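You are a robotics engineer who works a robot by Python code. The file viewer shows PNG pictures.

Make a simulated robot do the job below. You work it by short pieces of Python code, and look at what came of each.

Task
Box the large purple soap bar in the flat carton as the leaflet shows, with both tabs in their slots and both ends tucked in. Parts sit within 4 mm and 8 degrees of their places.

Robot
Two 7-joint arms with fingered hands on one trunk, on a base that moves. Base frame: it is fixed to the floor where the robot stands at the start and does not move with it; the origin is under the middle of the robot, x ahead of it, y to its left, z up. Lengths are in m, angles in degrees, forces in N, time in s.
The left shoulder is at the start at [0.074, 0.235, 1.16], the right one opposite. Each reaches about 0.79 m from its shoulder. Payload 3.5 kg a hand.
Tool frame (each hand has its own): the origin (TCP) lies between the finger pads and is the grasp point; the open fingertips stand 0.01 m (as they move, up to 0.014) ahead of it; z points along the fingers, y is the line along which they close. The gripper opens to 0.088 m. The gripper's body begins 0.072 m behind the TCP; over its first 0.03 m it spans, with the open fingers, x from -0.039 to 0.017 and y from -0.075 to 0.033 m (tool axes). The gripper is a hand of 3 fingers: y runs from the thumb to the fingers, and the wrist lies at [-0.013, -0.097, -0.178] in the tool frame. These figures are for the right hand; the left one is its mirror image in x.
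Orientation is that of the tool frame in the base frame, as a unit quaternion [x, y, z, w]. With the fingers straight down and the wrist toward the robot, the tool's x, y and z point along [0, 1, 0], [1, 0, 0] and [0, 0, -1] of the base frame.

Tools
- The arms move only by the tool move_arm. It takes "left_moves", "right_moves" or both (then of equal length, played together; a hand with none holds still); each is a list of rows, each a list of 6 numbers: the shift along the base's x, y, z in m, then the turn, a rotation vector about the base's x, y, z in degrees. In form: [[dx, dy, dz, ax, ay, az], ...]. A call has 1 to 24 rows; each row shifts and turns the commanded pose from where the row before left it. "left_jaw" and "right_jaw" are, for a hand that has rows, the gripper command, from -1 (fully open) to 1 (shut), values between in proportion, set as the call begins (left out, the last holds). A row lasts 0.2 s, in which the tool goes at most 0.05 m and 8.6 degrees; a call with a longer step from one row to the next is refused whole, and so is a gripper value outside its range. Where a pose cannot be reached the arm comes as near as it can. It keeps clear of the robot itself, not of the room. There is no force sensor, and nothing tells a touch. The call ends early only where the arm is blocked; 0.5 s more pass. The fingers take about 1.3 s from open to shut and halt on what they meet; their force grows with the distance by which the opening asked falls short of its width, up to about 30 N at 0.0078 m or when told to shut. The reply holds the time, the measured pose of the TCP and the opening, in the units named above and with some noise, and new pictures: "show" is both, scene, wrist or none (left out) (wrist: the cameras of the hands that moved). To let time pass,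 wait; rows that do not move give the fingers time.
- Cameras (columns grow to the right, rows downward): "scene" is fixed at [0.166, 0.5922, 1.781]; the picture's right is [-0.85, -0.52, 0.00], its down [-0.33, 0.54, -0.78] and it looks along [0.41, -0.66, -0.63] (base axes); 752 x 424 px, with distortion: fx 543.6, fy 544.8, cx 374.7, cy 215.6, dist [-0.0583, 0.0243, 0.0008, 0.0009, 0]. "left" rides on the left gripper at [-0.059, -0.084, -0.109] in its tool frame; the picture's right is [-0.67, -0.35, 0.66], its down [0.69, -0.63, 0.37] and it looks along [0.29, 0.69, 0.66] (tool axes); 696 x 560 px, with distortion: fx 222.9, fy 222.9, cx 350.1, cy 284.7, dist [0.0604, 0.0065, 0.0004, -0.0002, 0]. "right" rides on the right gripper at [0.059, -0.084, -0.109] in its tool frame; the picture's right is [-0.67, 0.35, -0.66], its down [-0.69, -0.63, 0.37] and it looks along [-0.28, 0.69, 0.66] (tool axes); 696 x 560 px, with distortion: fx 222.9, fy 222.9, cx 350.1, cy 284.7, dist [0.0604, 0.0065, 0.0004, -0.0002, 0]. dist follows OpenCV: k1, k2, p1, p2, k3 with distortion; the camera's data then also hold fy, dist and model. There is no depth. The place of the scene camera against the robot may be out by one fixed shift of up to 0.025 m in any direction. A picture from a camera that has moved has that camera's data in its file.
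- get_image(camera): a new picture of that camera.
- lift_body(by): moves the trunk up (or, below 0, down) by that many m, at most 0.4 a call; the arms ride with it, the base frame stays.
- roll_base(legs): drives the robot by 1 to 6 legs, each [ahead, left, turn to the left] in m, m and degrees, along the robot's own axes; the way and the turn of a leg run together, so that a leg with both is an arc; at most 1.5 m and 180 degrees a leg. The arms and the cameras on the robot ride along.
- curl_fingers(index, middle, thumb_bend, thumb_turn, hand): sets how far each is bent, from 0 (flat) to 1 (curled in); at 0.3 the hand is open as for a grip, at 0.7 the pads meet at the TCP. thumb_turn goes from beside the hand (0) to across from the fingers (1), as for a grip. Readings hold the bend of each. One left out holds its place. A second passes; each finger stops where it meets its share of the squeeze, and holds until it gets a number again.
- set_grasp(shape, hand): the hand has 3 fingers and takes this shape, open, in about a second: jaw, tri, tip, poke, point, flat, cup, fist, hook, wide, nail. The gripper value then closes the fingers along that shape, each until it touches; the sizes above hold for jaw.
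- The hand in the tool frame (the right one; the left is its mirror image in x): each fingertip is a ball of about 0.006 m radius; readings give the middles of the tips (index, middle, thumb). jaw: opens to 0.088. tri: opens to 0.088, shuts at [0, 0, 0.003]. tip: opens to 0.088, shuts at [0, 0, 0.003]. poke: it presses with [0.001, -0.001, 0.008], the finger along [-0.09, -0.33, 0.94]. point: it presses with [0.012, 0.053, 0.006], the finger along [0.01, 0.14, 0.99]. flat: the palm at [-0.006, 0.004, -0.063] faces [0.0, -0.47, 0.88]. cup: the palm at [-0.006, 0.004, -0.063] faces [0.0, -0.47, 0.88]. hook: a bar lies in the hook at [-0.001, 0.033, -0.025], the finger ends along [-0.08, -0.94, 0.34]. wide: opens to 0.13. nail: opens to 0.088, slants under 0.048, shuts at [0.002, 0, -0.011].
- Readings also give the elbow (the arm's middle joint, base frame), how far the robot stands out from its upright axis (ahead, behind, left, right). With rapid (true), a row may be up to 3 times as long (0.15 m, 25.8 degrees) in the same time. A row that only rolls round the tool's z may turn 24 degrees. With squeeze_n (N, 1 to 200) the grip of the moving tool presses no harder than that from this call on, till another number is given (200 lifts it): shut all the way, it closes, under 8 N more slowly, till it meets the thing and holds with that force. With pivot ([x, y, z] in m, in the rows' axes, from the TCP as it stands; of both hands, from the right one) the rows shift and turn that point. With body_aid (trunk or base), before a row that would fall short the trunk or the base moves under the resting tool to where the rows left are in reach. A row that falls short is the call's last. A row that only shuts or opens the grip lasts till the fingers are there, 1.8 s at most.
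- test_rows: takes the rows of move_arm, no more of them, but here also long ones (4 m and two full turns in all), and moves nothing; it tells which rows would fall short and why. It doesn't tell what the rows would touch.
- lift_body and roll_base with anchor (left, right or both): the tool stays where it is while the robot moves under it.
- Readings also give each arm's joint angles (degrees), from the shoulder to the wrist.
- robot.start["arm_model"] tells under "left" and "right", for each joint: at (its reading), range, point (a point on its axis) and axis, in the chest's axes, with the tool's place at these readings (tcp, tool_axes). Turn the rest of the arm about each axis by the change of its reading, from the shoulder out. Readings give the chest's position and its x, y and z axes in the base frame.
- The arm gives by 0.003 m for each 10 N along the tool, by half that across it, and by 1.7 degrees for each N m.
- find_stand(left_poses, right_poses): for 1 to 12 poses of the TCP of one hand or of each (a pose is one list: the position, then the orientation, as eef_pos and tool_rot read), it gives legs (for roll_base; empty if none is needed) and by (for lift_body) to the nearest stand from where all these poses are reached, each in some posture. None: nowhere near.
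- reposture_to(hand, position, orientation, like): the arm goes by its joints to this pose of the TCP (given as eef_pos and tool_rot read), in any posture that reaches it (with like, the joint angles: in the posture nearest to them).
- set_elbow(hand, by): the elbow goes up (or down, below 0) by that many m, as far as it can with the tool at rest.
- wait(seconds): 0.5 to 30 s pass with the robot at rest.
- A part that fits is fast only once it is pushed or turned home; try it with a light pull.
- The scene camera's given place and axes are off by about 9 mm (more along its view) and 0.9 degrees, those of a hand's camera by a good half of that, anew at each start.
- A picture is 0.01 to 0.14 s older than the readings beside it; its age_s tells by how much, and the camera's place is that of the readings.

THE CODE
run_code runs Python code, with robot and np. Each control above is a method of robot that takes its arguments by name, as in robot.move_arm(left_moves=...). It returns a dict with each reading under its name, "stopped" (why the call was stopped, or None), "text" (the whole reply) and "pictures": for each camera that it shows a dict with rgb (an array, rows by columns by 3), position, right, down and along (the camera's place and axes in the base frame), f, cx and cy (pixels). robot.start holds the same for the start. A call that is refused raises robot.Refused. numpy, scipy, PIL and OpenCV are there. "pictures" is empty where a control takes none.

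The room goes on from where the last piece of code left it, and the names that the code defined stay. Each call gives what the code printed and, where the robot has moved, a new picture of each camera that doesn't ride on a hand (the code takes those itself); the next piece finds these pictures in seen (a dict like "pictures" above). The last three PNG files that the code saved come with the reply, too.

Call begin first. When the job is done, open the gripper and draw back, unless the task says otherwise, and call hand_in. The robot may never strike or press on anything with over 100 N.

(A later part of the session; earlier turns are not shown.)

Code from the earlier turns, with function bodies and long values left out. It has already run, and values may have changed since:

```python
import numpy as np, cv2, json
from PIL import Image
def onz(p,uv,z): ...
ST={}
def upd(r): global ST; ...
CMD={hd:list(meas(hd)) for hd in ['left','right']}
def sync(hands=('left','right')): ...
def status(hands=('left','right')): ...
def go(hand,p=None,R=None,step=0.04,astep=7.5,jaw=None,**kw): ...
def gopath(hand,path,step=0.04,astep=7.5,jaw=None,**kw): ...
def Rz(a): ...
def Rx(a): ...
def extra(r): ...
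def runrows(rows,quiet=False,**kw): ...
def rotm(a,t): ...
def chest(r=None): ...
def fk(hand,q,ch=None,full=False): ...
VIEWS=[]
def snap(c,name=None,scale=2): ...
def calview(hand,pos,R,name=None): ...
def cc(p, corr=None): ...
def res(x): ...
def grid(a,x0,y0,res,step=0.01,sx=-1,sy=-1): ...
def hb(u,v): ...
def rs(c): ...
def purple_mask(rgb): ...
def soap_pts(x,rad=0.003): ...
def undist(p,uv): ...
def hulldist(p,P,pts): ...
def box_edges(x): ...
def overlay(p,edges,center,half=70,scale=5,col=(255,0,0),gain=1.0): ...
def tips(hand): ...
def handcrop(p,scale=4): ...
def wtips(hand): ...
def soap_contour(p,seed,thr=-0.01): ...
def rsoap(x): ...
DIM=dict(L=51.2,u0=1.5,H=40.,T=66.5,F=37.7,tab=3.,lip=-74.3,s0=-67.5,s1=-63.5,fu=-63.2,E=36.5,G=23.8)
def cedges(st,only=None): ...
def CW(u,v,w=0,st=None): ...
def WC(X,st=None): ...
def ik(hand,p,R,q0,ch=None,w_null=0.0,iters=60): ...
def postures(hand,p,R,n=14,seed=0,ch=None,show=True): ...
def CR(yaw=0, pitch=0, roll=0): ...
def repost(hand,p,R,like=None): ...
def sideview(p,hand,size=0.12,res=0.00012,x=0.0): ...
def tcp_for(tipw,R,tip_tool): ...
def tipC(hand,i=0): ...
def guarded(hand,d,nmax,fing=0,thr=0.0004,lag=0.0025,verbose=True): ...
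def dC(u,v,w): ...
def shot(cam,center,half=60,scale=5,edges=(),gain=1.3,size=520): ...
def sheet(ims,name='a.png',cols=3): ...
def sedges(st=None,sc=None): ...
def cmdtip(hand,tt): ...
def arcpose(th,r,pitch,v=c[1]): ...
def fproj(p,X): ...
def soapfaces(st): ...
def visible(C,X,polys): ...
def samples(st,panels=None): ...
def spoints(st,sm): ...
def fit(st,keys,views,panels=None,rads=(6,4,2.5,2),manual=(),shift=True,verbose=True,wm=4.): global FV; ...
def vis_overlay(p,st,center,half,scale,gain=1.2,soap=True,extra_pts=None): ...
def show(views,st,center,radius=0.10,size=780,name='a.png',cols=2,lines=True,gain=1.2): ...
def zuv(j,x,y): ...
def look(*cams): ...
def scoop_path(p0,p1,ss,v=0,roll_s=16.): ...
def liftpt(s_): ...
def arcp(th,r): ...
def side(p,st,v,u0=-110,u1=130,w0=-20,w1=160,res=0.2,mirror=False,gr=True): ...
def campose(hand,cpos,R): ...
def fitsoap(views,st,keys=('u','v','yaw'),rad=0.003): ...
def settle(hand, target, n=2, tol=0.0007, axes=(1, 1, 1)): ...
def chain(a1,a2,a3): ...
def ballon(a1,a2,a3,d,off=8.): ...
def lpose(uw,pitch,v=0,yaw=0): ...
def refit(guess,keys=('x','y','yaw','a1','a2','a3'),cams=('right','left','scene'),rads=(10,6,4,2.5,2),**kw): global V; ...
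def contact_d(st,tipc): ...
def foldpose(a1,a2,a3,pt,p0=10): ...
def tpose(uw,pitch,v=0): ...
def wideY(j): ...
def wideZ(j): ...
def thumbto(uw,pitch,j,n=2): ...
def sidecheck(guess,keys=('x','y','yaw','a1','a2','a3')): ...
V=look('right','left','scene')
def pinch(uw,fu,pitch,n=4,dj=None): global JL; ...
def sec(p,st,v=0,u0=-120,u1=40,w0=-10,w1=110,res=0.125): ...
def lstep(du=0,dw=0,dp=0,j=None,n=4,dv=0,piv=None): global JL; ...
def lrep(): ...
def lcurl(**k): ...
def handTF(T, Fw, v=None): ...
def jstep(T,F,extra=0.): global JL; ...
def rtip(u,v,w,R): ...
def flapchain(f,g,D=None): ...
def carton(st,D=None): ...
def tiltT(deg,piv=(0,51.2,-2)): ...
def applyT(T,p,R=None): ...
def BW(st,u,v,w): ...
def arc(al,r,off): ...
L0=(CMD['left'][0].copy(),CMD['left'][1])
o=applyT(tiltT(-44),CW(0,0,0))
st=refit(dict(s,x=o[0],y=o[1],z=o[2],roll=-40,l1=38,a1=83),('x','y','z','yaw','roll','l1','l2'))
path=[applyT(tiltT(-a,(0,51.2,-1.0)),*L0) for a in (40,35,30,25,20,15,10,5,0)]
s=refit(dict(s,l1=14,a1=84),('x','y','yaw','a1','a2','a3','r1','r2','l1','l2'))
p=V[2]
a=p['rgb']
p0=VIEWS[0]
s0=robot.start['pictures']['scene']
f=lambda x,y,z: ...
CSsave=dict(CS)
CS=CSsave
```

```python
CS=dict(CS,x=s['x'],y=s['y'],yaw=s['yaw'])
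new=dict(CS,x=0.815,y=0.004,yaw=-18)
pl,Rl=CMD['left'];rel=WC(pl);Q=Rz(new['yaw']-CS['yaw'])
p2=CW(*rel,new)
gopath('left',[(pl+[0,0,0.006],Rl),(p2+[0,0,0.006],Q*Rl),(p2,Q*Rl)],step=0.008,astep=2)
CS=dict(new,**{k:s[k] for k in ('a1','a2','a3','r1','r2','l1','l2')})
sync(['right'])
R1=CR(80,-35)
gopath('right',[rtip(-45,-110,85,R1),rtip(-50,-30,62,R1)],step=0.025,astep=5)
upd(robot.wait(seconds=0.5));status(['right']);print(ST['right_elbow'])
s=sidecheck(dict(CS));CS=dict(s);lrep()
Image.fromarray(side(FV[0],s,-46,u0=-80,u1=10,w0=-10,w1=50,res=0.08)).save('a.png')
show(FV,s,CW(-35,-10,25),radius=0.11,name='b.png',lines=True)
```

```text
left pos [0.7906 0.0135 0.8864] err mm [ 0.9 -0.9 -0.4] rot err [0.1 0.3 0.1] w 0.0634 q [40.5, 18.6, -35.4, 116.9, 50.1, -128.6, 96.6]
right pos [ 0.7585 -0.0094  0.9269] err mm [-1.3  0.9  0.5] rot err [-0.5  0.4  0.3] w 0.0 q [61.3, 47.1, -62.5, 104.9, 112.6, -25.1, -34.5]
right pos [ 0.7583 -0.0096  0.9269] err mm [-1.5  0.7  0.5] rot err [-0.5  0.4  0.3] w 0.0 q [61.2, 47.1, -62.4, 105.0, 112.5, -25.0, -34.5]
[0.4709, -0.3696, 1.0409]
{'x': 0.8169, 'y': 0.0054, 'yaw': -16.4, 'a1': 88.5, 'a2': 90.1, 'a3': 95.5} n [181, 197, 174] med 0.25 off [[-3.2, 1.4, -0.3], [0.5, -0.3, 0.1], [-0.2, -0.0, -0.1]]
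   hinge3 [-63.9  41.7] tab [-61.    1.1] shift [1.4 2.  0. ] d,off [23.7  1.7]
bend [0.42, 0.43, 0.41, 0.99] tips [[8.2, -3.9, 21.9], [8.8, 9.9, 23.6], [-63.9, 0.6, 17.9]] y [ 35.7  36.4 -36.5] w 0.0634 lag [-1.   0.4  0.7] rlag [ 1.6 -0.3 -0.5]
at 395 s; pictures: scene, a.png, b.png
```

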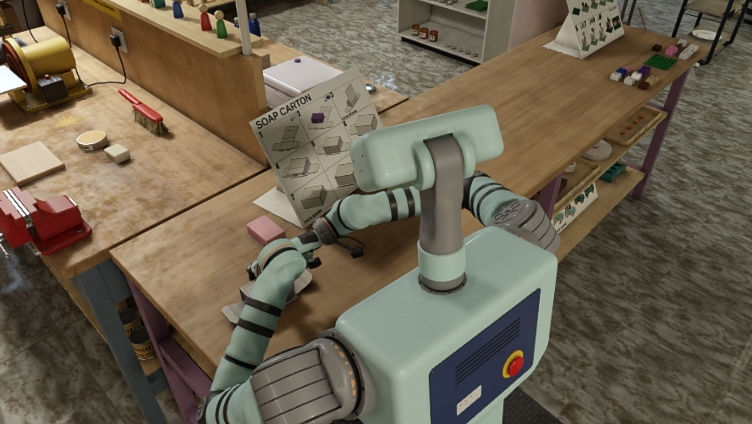

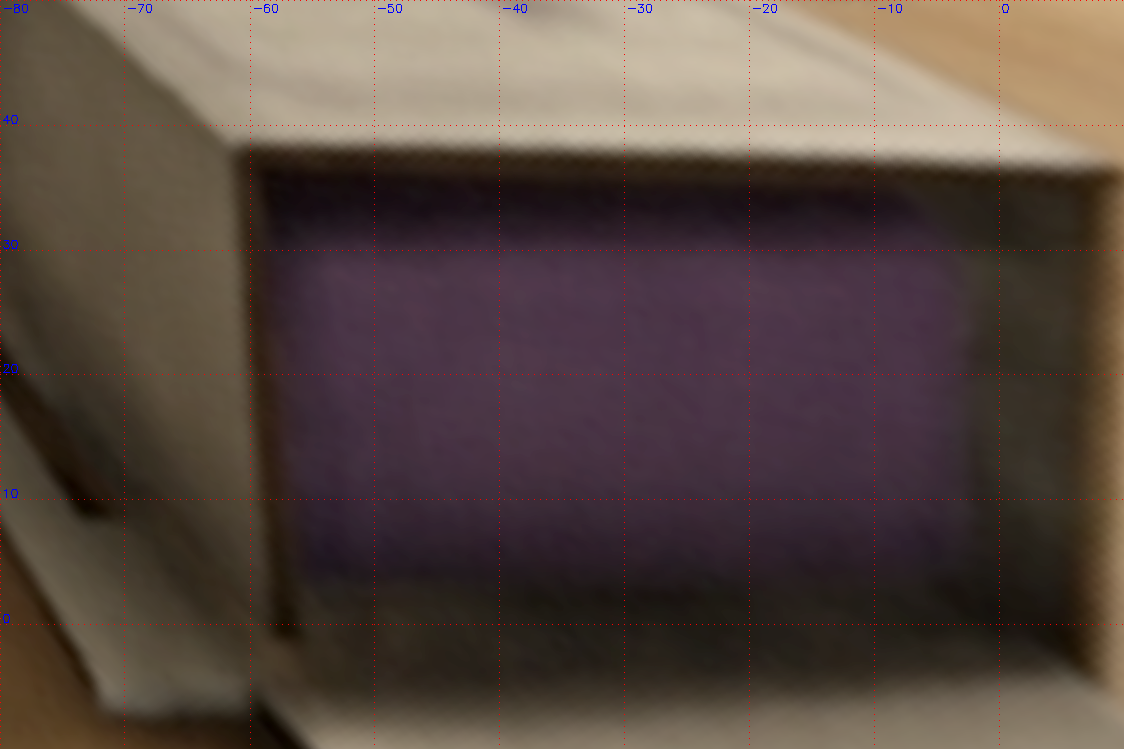

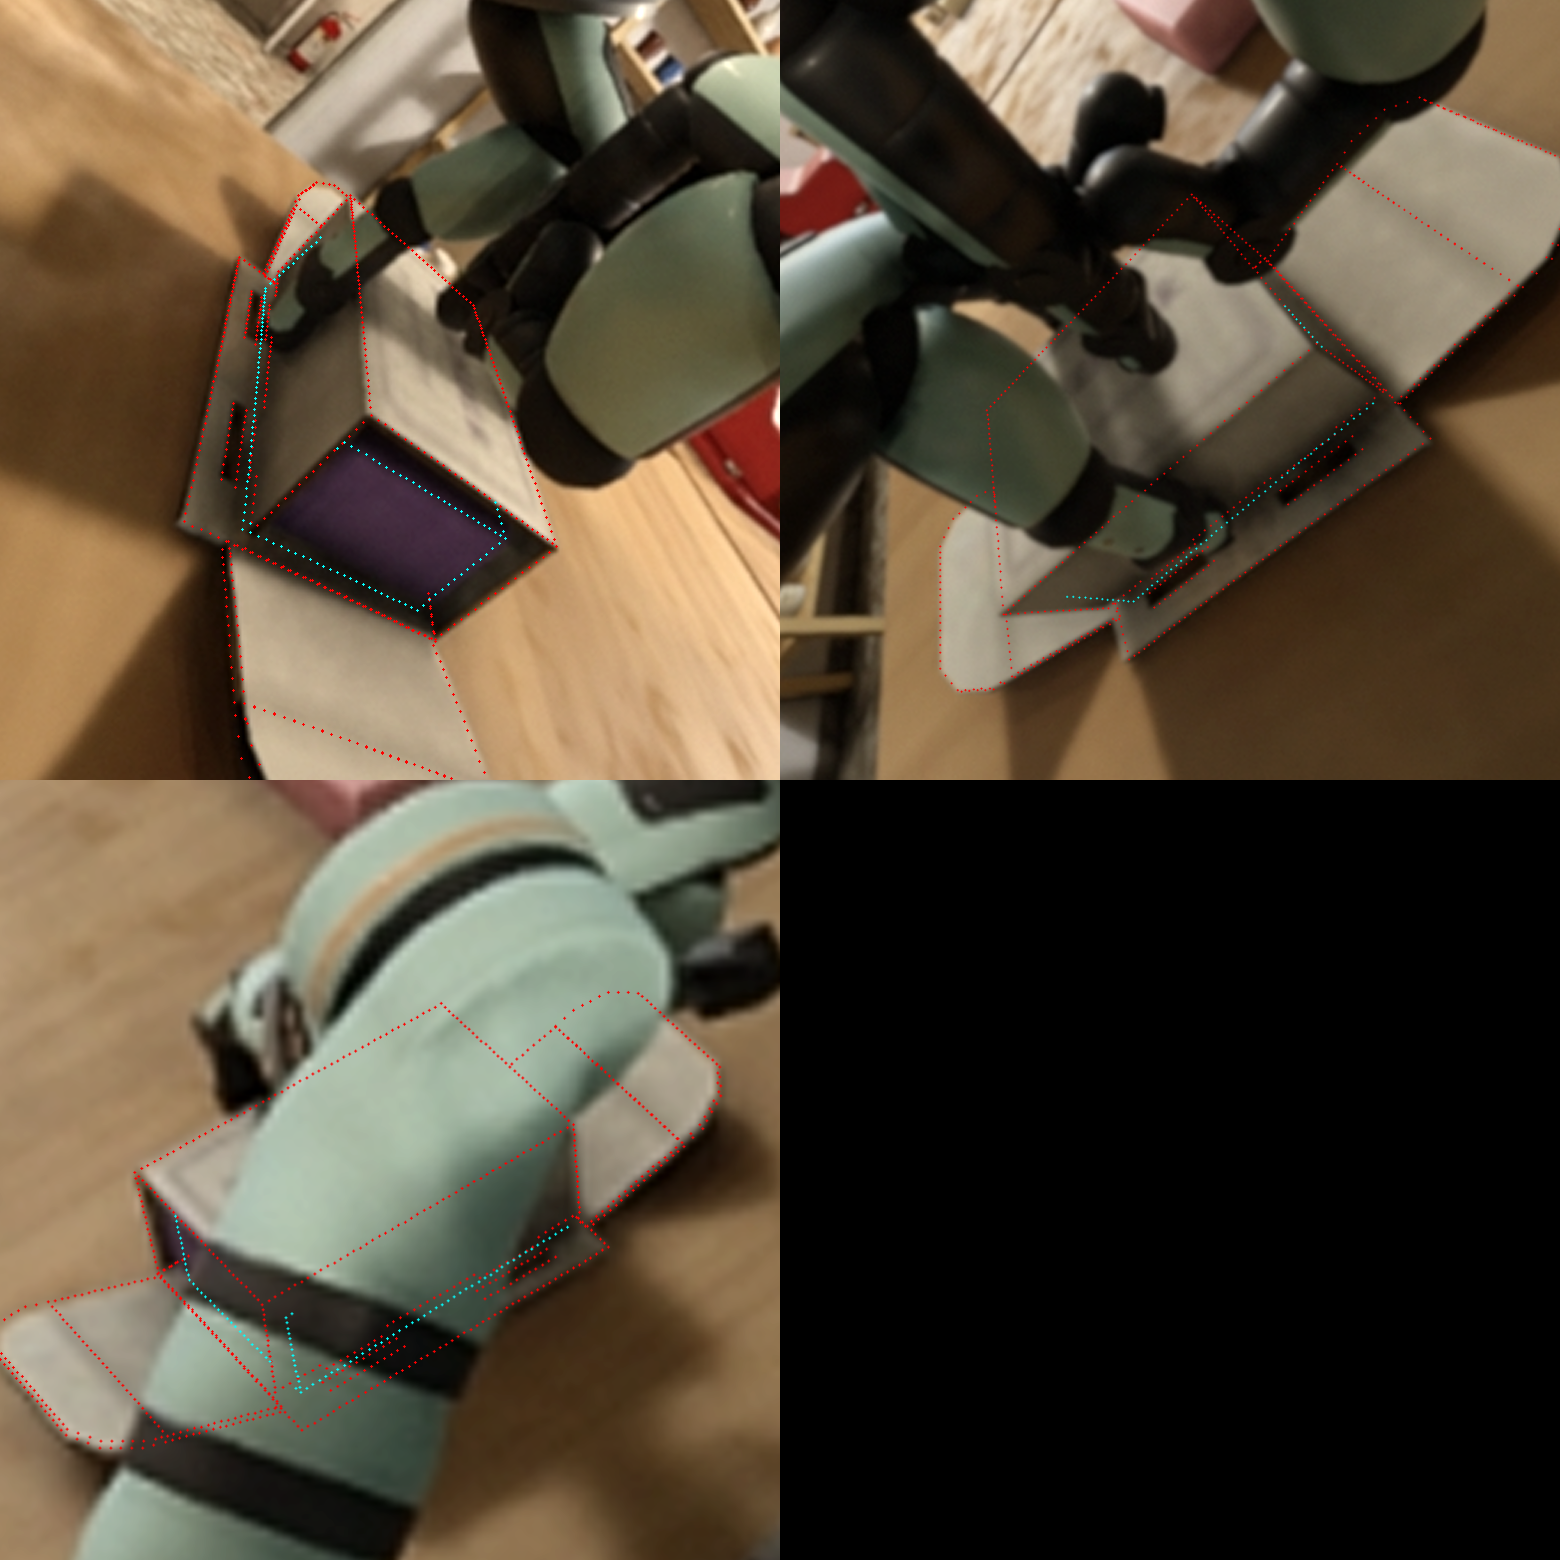

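```python
go('right',*rtip(-51,-30,47.3,R1),step=0.005,quiet=True);print(np.round(tipC('right'),1))
runrows({'left':[[0]*6]},quiet=True,squeeze_n=6)
lcurl(index=0.39,middle=0.39,thumb_bend=0.33)
upd(robot.wait(seconds=0.8));lrep()
s=sidecheck(dict(s,a1=90,a2=88,a3=86))
Image.fromarray(side(FV[0],s,-46,u0=-80,u1=10,w0=-10,w1=50,res=0.08)).save('a.png')
show(FV[:2],s,CW(-45,-25,15),radius=0.07,name='b.png',lines=True)
```

```text
[-50.5 -26.4  47.1]
bend [0.39, 0.39, 0.35, 1.0] tips [[12.5, -4.5, 22.9], [12.8, 9.6, 23.8], [-67.9, 3.3, 18.8]] y [ 39.9  40.2 -40.6] w 0.0664 lag [-1.1  0.4  0.2] rlag [ 0.8 -0.4 -1.9]
bend [0.39, 0.39, 0.36, 1.0] tips [[11.3, -4.3, 23.0], [12.7, 9.5, 23.9], [-68.0, 3.3, 18.7]] y [ 38.8  40.2 -40.6] w 0.0663 lag [-1.   0.5  0.2] rlag [ 0.9 -0.4 -2. ]
{'x': 0.8169, 'y': 0.0052, 'yaw': -16.2, 'a1': 88.1, 'a2': 89.7, 'a3': 87.9} n [136, 158, 170] med 0.27 off [[-3.1, 0.3, 1.5], [0.5, 0.1, 1.7], [-0.2, -0.5, 0.1]]
   hinge3 [-63.6  42.5] tab [-66.7   2. ] shift [ 0.1 -0.3  0. ] d,off [24.1  2.7]
at 399 s; pictures: scene, a.png, b.png
```

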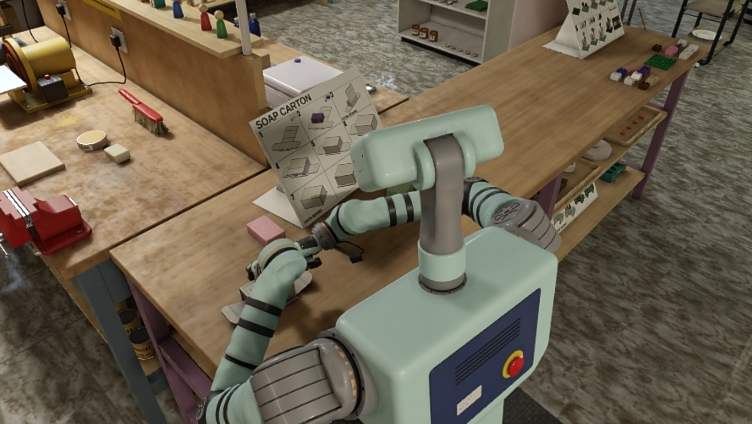

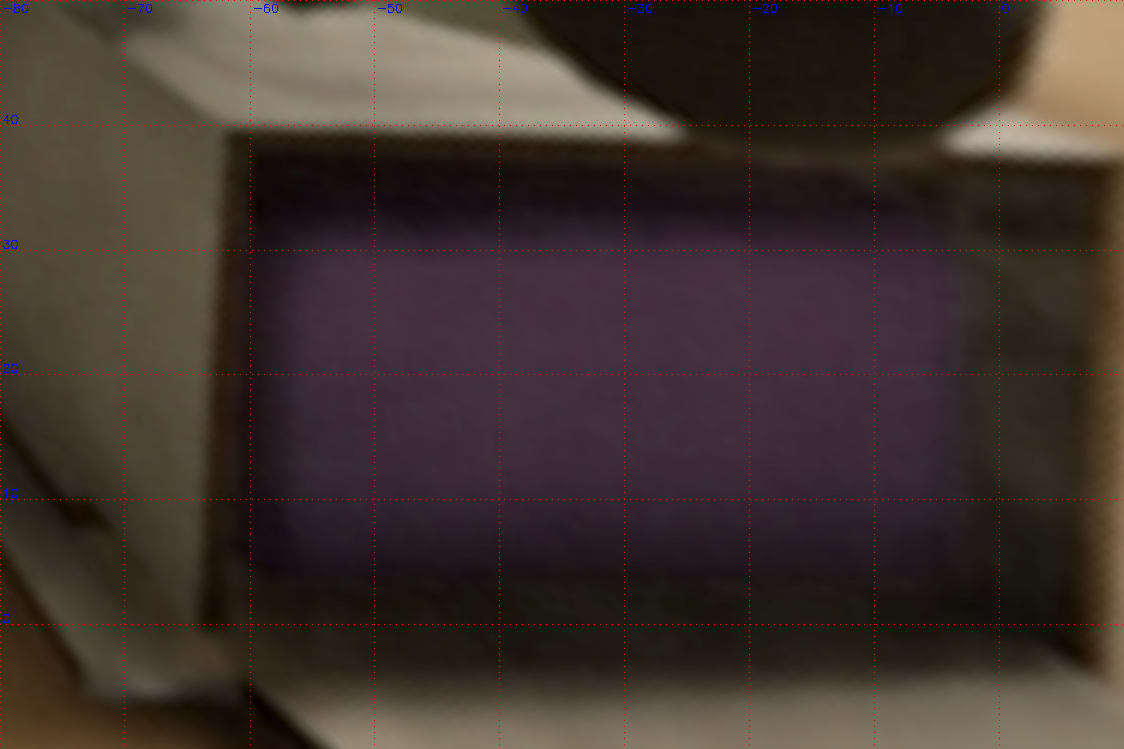

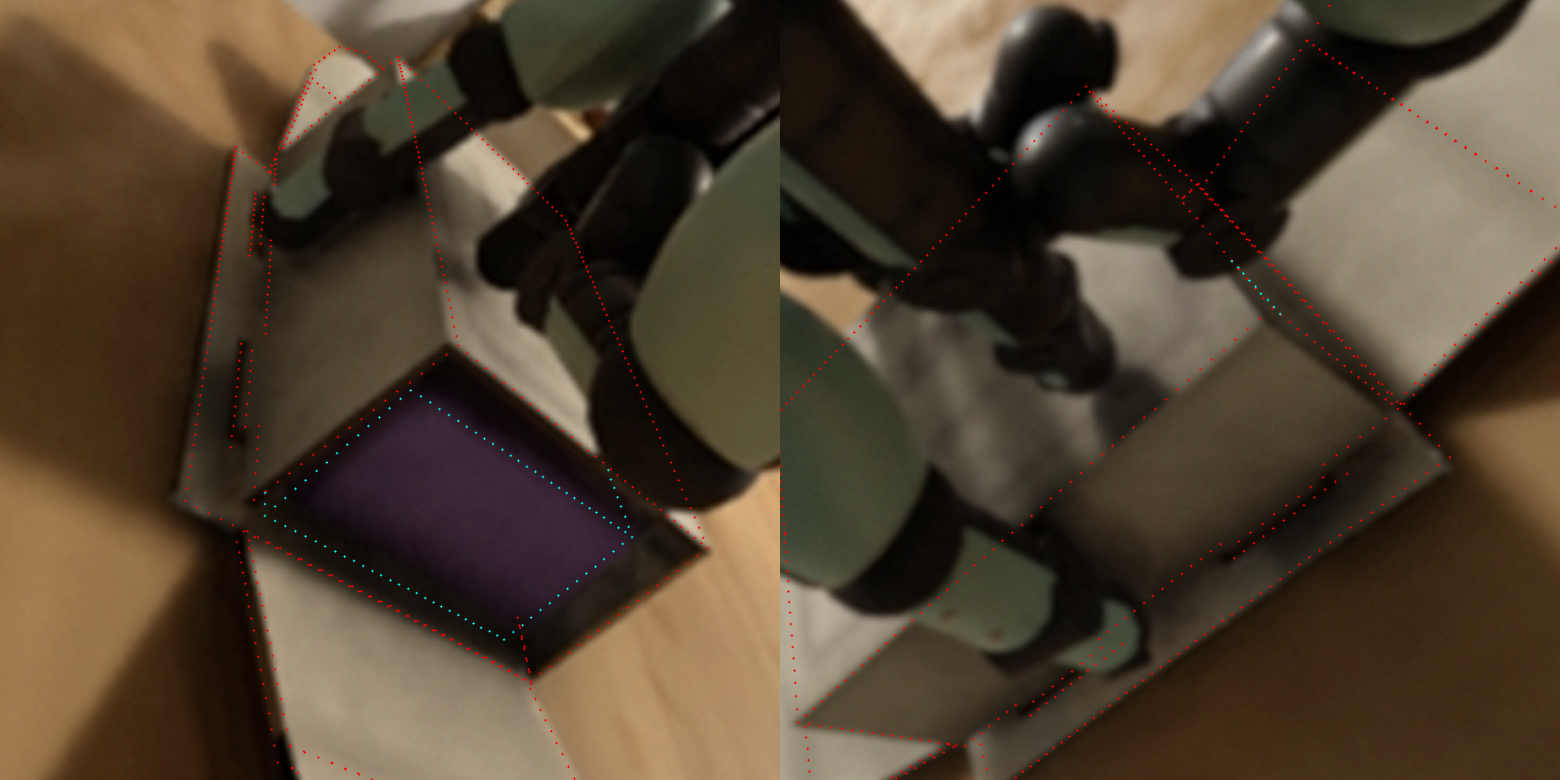

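```python
upd(robot.set_grasp(shape='jaw',hand='left'));upd(robot.wait(seconds=0.5));lrep()
s=sidecheck(dict(s,a3=82))
c=chain(s['a1'],s['a2'],s['a3']);t=(c[3]-c[2])/DIM['F'];tab=c[3]+3*t;print(tab)
Image.fromarray(side(FV[0],s,-51.2,u0=-80,u1=10,w0=-10,w1=50,res=0.08)).save('a.png')
show(FV[:2],s,CW(-45,-25,15),radius=0.07,name='b.png',lines=True)
```

```text
bend [0.3, 0.3, 0.35, 0.98] tips [[22.3, -3.6, 25.6], [22.3, 9.9, 24.0], [-78.4, 0.7, 19.6]] y [ 50.   49.9 -50.9] w 0.0809 lag [-0.9  0.3  0.5] rlag [ 0.9 -0.4 -2.2]
{'x': 0.8169, 'y': 0.0051, 'yaw': -16.3, 'a1': 88.4, 'a2': 87.3, 'a3': 74.6} n [123, 130, 181] med 0.28 off [[-3.2, 0.4, 1.3], [0.6, 0.1, 2.0], [-0.2, -0.6, 0.1]]
   hinge3 [-63.7  44.9] tab [-77.4   6.6] shift [ 0.1 -0.4  0. ] d,off [28.8  5.4]
[-77.4433   6.5728]
at 401 s; pictures: scene, a.png, b.png
```

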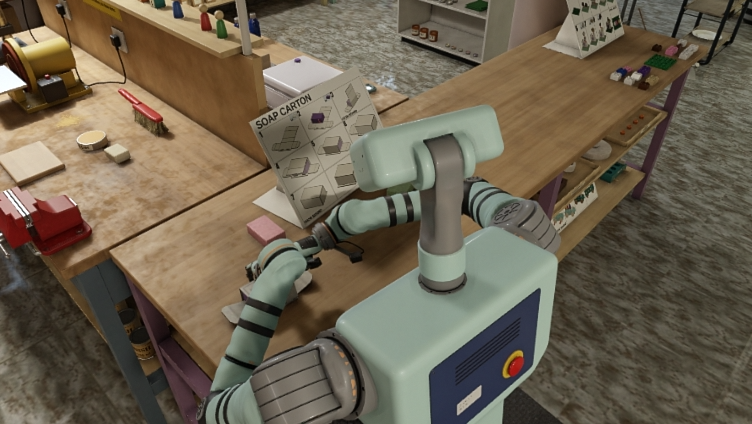

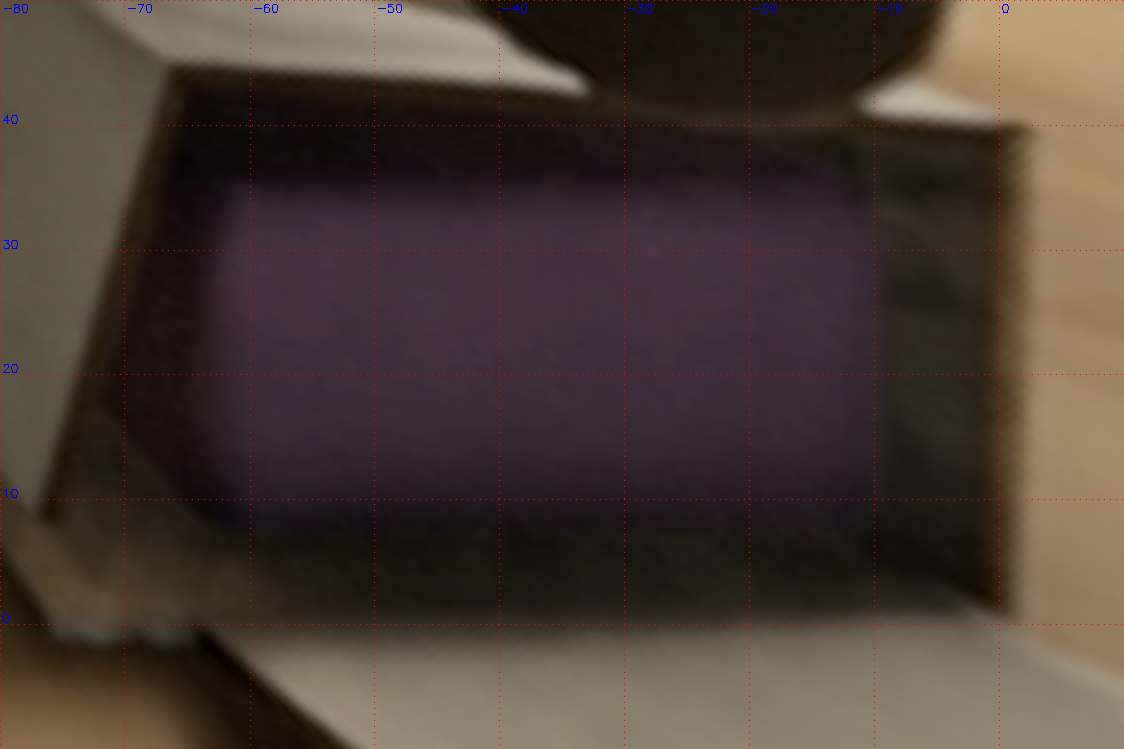

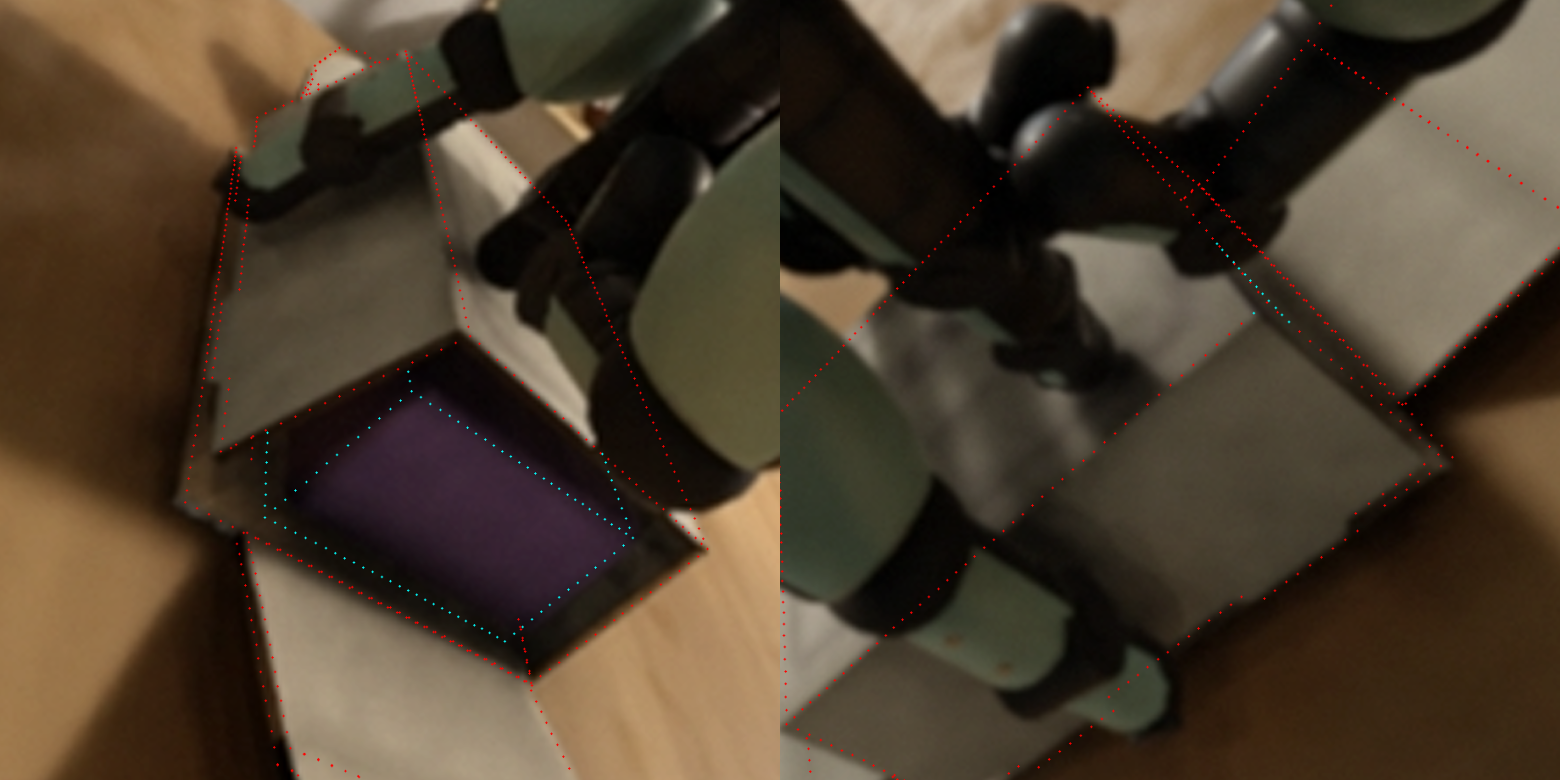

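```python
lcurl(index=0.39,middle=0.39,thumb_bend=0.37)
upd(robot.wait(seconds=0.8));lrep()
s=sidecheck(dict(s,a3=83))
go('right',*rtip(-51,-30,45.5,R1),step=0.002,quiet=True);print(np.round(tipC('right'),1))
s=sidecheck(dict(s));lrep()
Image.fromarray(side(FV[0],s,-51.2,u0=-80,u1=10,w0=-10,w1=50,res=0.08)).save('a.png')
show(FV[:2],s,CW(-45,-25,15),radius=0.07,name='b.png',lines=True)
```

```text
bend [0.3, 0.38, 0.36, 0.98] tips [[22.3, -5.9, 25.4], [12.2, 9.0, 23.4], [-70.5, -0.4, 17.9]] y [ 50.3  40.  -42.8] w 0.0777 lag [-0.7  0.5  0.4] rlag [ 0.9 -0.4 -2.2]
bend [0.3, 0.39, 0.38, 0.98] tips [[22.6, -5.7, 25.3], [12.8, 9.5, 24.1], [-71.4, 0.1, 18.7]] y [ 50.3  40.4 -43.9] w 0.0793 lag [-0.9  0.3  0.5] rlag [ 0.8 -0.7 -2.2]
{'x': 0.8172, 'y': 0.005, 'yaw': -16.3, 'a1': 86.1, 'a2': 90.2, 'a3': 82.1} n [132, 151, 170] med 0.27 off [[-2.5, 0.4, 1.1], [0.4, 0.1, 1.9], [-0.1, -0.5, 0.2]]
   hinge3 [-62.1  44.2] tab [-70.3   4.3] shift [ 0.3 -0.3  0. ] d,off [26.9  4.3]
[-51.2 -27.   47.4]
{'x': 0.8171, 'y': 0.005, 'yaw': -16.3, 'a1': 87.5, 'a2': 89.4, 'a3': 81.8} n [122, 149, 163] med 0.32 off [[-3.4, 1.2, 2.2], [0.5, 0.0, 1.8], [-0.2, -0.7, 0.1]]
   hinge3 [-63.1  43.6] tab [-71.1   3.6] shift [ 0.3 -0.4  0. ] d,off [26.7  3.9]
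bend [0.3, 0.39, 0.38, 0.98] tips [[22.6, -5.7, 25.3], [12.8, 9.5, 24.1], [-71.8, 0.4, 18.2]] y [ 50.3  40.4 -44.4] w 0.0792 lag [-0.9  0.3  0.5] rlag [-0.1 -2.2 -1.8]
at 405 s; pictures: scene, a.png, b.png
```

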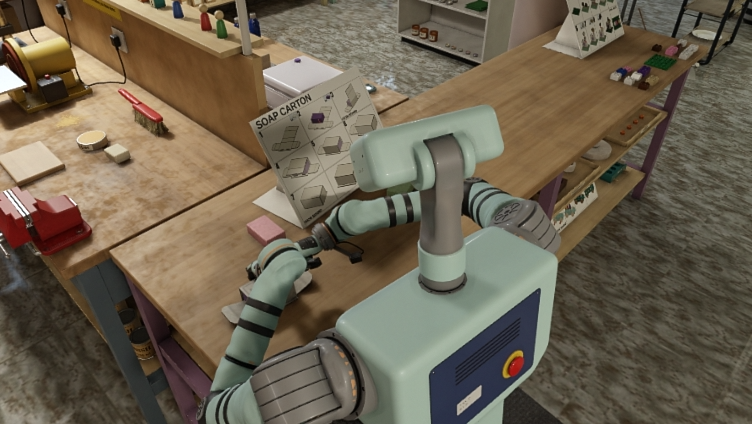

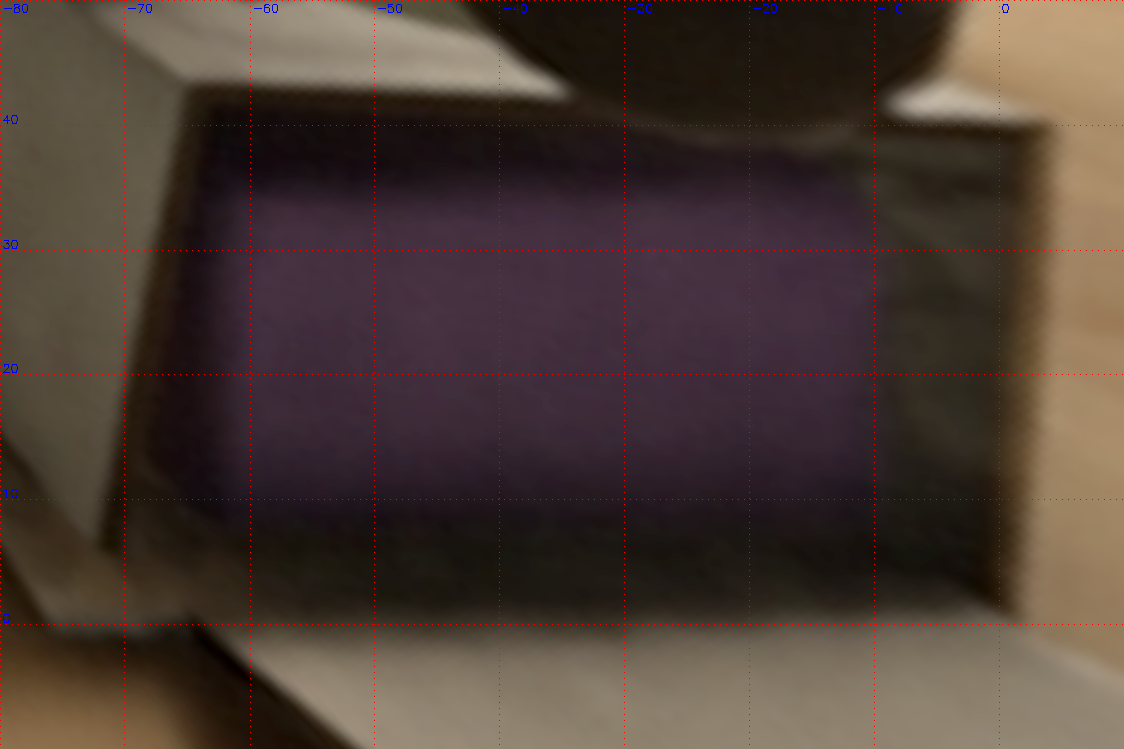

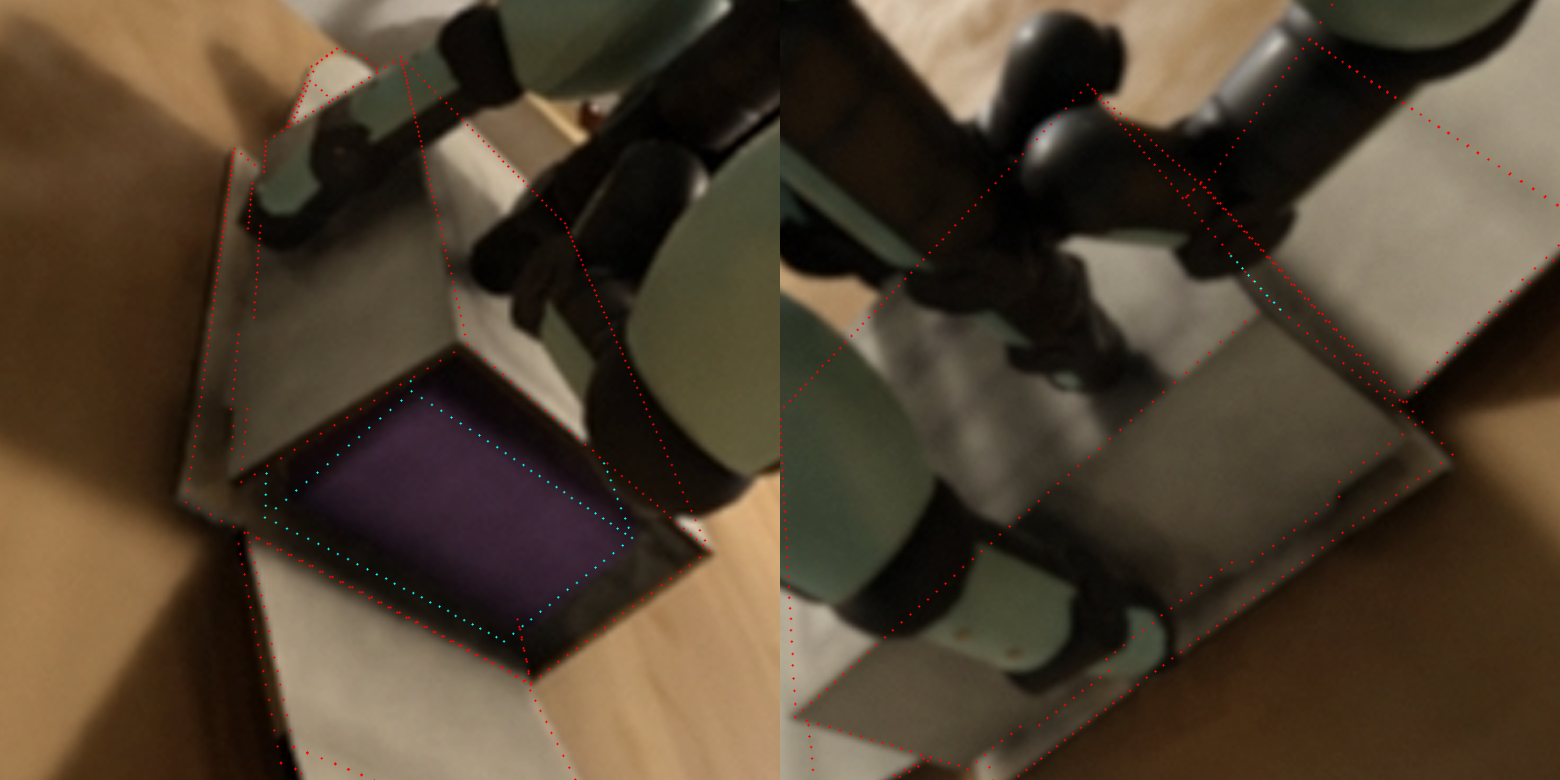

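```python
go('right',*rtip(-51,-30,39.5,R1),step=0.002,quiet=True);print(np.round(tipC('right'),1))
upd(robot.set_grasp(shape='jaw',hand='left'));lrep()
s=sidecheck(dict(s,a2=93,a3=82))
a0=side(FV[0],s,-51.2,u0=-80,u1=10,w0=-10,w1=50,res=0.115)
go('right',*rtip(-57,-30,39.5,R1),step=0.002,quiet=True);print(np.round(tipC('right'),1));lrep()
s=sidecheck(dict(s,a1=95,a2=85,a3=89))
a1_=side(FV[0],s,-51.2,u0=-80,u1=10,w0=-10,w1=50,res=0.115)
sheet([a0,a1_],'a.png',2)
show(FV[:2],s,CW(-45,-25,15),radius=0.07,name='b.png',lines=True)
```

```text
[-49.8 -26.8  44. ]
bend [0.31, 0.3, 0.33, 0.97] tips [[20.6, -4.6, 25.1], [22.1, 8.7, 24.9], [-77.1, 1.0, 20.1]] y [ 48.2  49.6 -49.6] w 0.0826 lag [-1.   0.6 -0. ] rlag [ 0.1 -0.5 -3.2]
{'x': 0.817, 'y': 0.0052, 'yaw': -16.3, 'a1': 85.4, 'a2': 94.0, 'a3': 79.5} n [117, 156, 165] med 0.27 off [[-2.0, 0.3, 0.8], [0.5, 0.1, 1.9], [-0.1, -0.6, 0.2]]
   hinge3 [-61.8  40.6] tab [-69.6   0.7] shift [ 0.2 -0.3  0. ] d,off [23.1 11.2]
[-55.4 -26.9  42.7]
bend [0.31, 0.3, 0.3, 0.97] tips [[22.1, -4.9, 25.7], [21.8, 9.1, 24.5], [-77.4, 1.3, 19.9]] y [ 50.1  49.6 -49.6] w 0.085 lag [-0.7  0.2  0.3] rlag [-0.8 -0.9 -3.1]
{'x': 0.8169, 'y': 0.0053, 'yaw': -16.3, 'a1': 92.0, 'a2': 86.7, 'a3': 87.1} n [119, 137, 163] med 0.26 off [[-3.6, 0.2, -0.0], [0.3, 0.2, 2.0], [-0.1, -0.6, 0.2]]
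   hinge3 [-66.4  41.4] tab [-69.3   0.8] shift [ 0.1 -0.2  0. ] d,off [22.3  9.4]
at 409 s; pictures: scene, a.png, b.png
```

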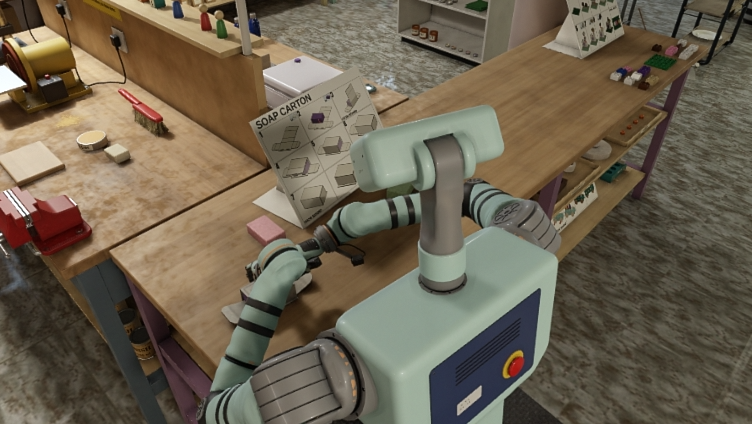

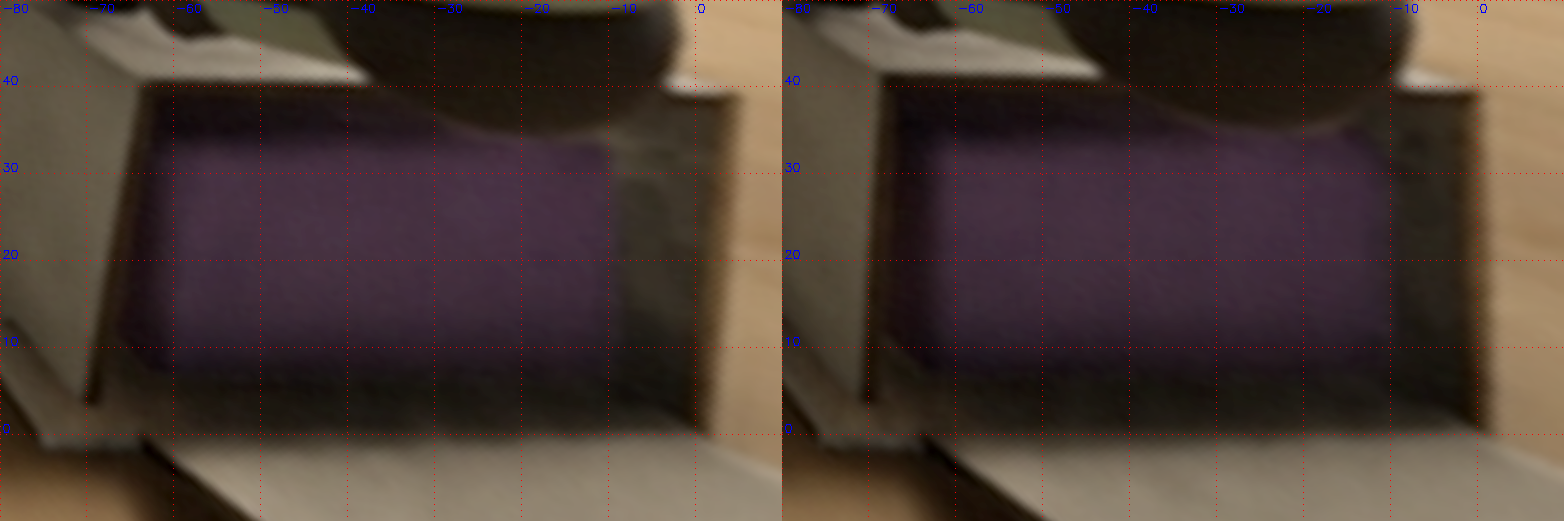

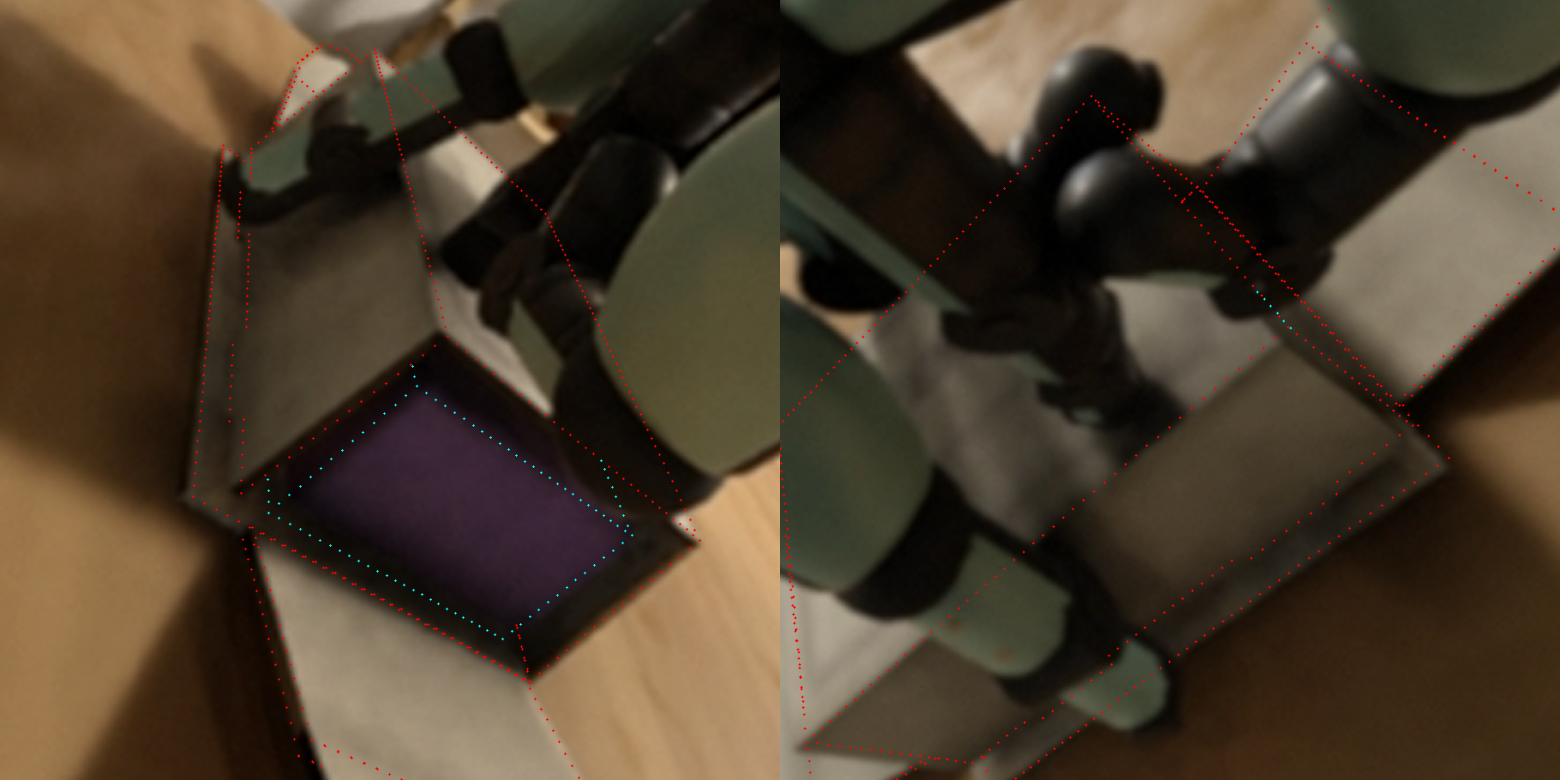

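```python
go('right',*rtip(-61,-30,39.5,R1),step=0.002,quiet=True);print(np.round(tipC('right'),1));lrep()
s=sidecheck(dict(s,a1=97,a2=81,a3=92))
a0=side(FV[0],s,-51.2,u0=-80,u1=10,w0=-10,w1=50,res=0.115)
go('right',*rtip(-54,-30,39.5,R1),step=0.002,quiet=True);print(np.round(tipC('right'),1));lrep()
s=sidecheck(dict(s,a1=90,a2=88,a3=85))
a1_=side(FV[0],s,-51.2,u0=-80,u1=10,w0=-10,w1=50,res=0.115)
sheet([a0,a1_],'a.png',2)
show(FV[:2],s,CW(-45,-25,15),radius=0.07,name='b.png',lines=True)
```

```text
[-58.9 -26.7  44.3]
bend [0.31, 0.3, 0.28, 0.97] tips [[22.0, -5.2, 25.5], [21.7, 8.8, 24.3], [-78.5, 0.7, 19.9]] y [ 50.1  49.6 -50.6] w 0.085 lag [-0.6  0.5  0.4] rlag [-1.3 -1.1 -4.7]
{'x': 0.8171, 'y': 0.0054, 'yaw': -16.4, 'a1': 95.3, 'a2': 83.8, 'a3': 90.2} n [121, 142, 165] med 0.27 off [[-2.1, 1.3, 0.8], [0.3, -0.0, 2.0], [-0.0, -0.4, 0.2]]
   hinge3 [-68.7  40.9] tab [-69.2   0.2] shift [0.2 0.  0. ] d,off [21.1  9.7]
[-52.5 -25.6  43.4]
bend [0.31, 0.3, 0.32, 0.97] tips [[22.1, -5.4, 25.8], [21.7, 8.6, 24.6], [-77.9, 0.2, 19.6]] y [ 50.1  49.6 -50.1] w 0.0831 lag [-0.7  0.8  0.2] rlag [ 0.5 -1.6 -3.2]
{'x': 0.8168, 'y': 0.0053, 'yaw': -16.5, 'a1': 87.6, 'a2': 91.3, 'a3': 81.8} n [123, 145, 163] med 0.26 off [[-3.7, 0.2, 0.2], [0.5, 0.2, 2.1], [-0.2, -0.5, 0.1]]
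   hinge3 [-63.3  41.3] tab [-69.9   1.2] shift [-0.1 -0.2  0. ] d,off [23.8 10.8]
at 411 s; pictures: scene, a.png, b.png
```

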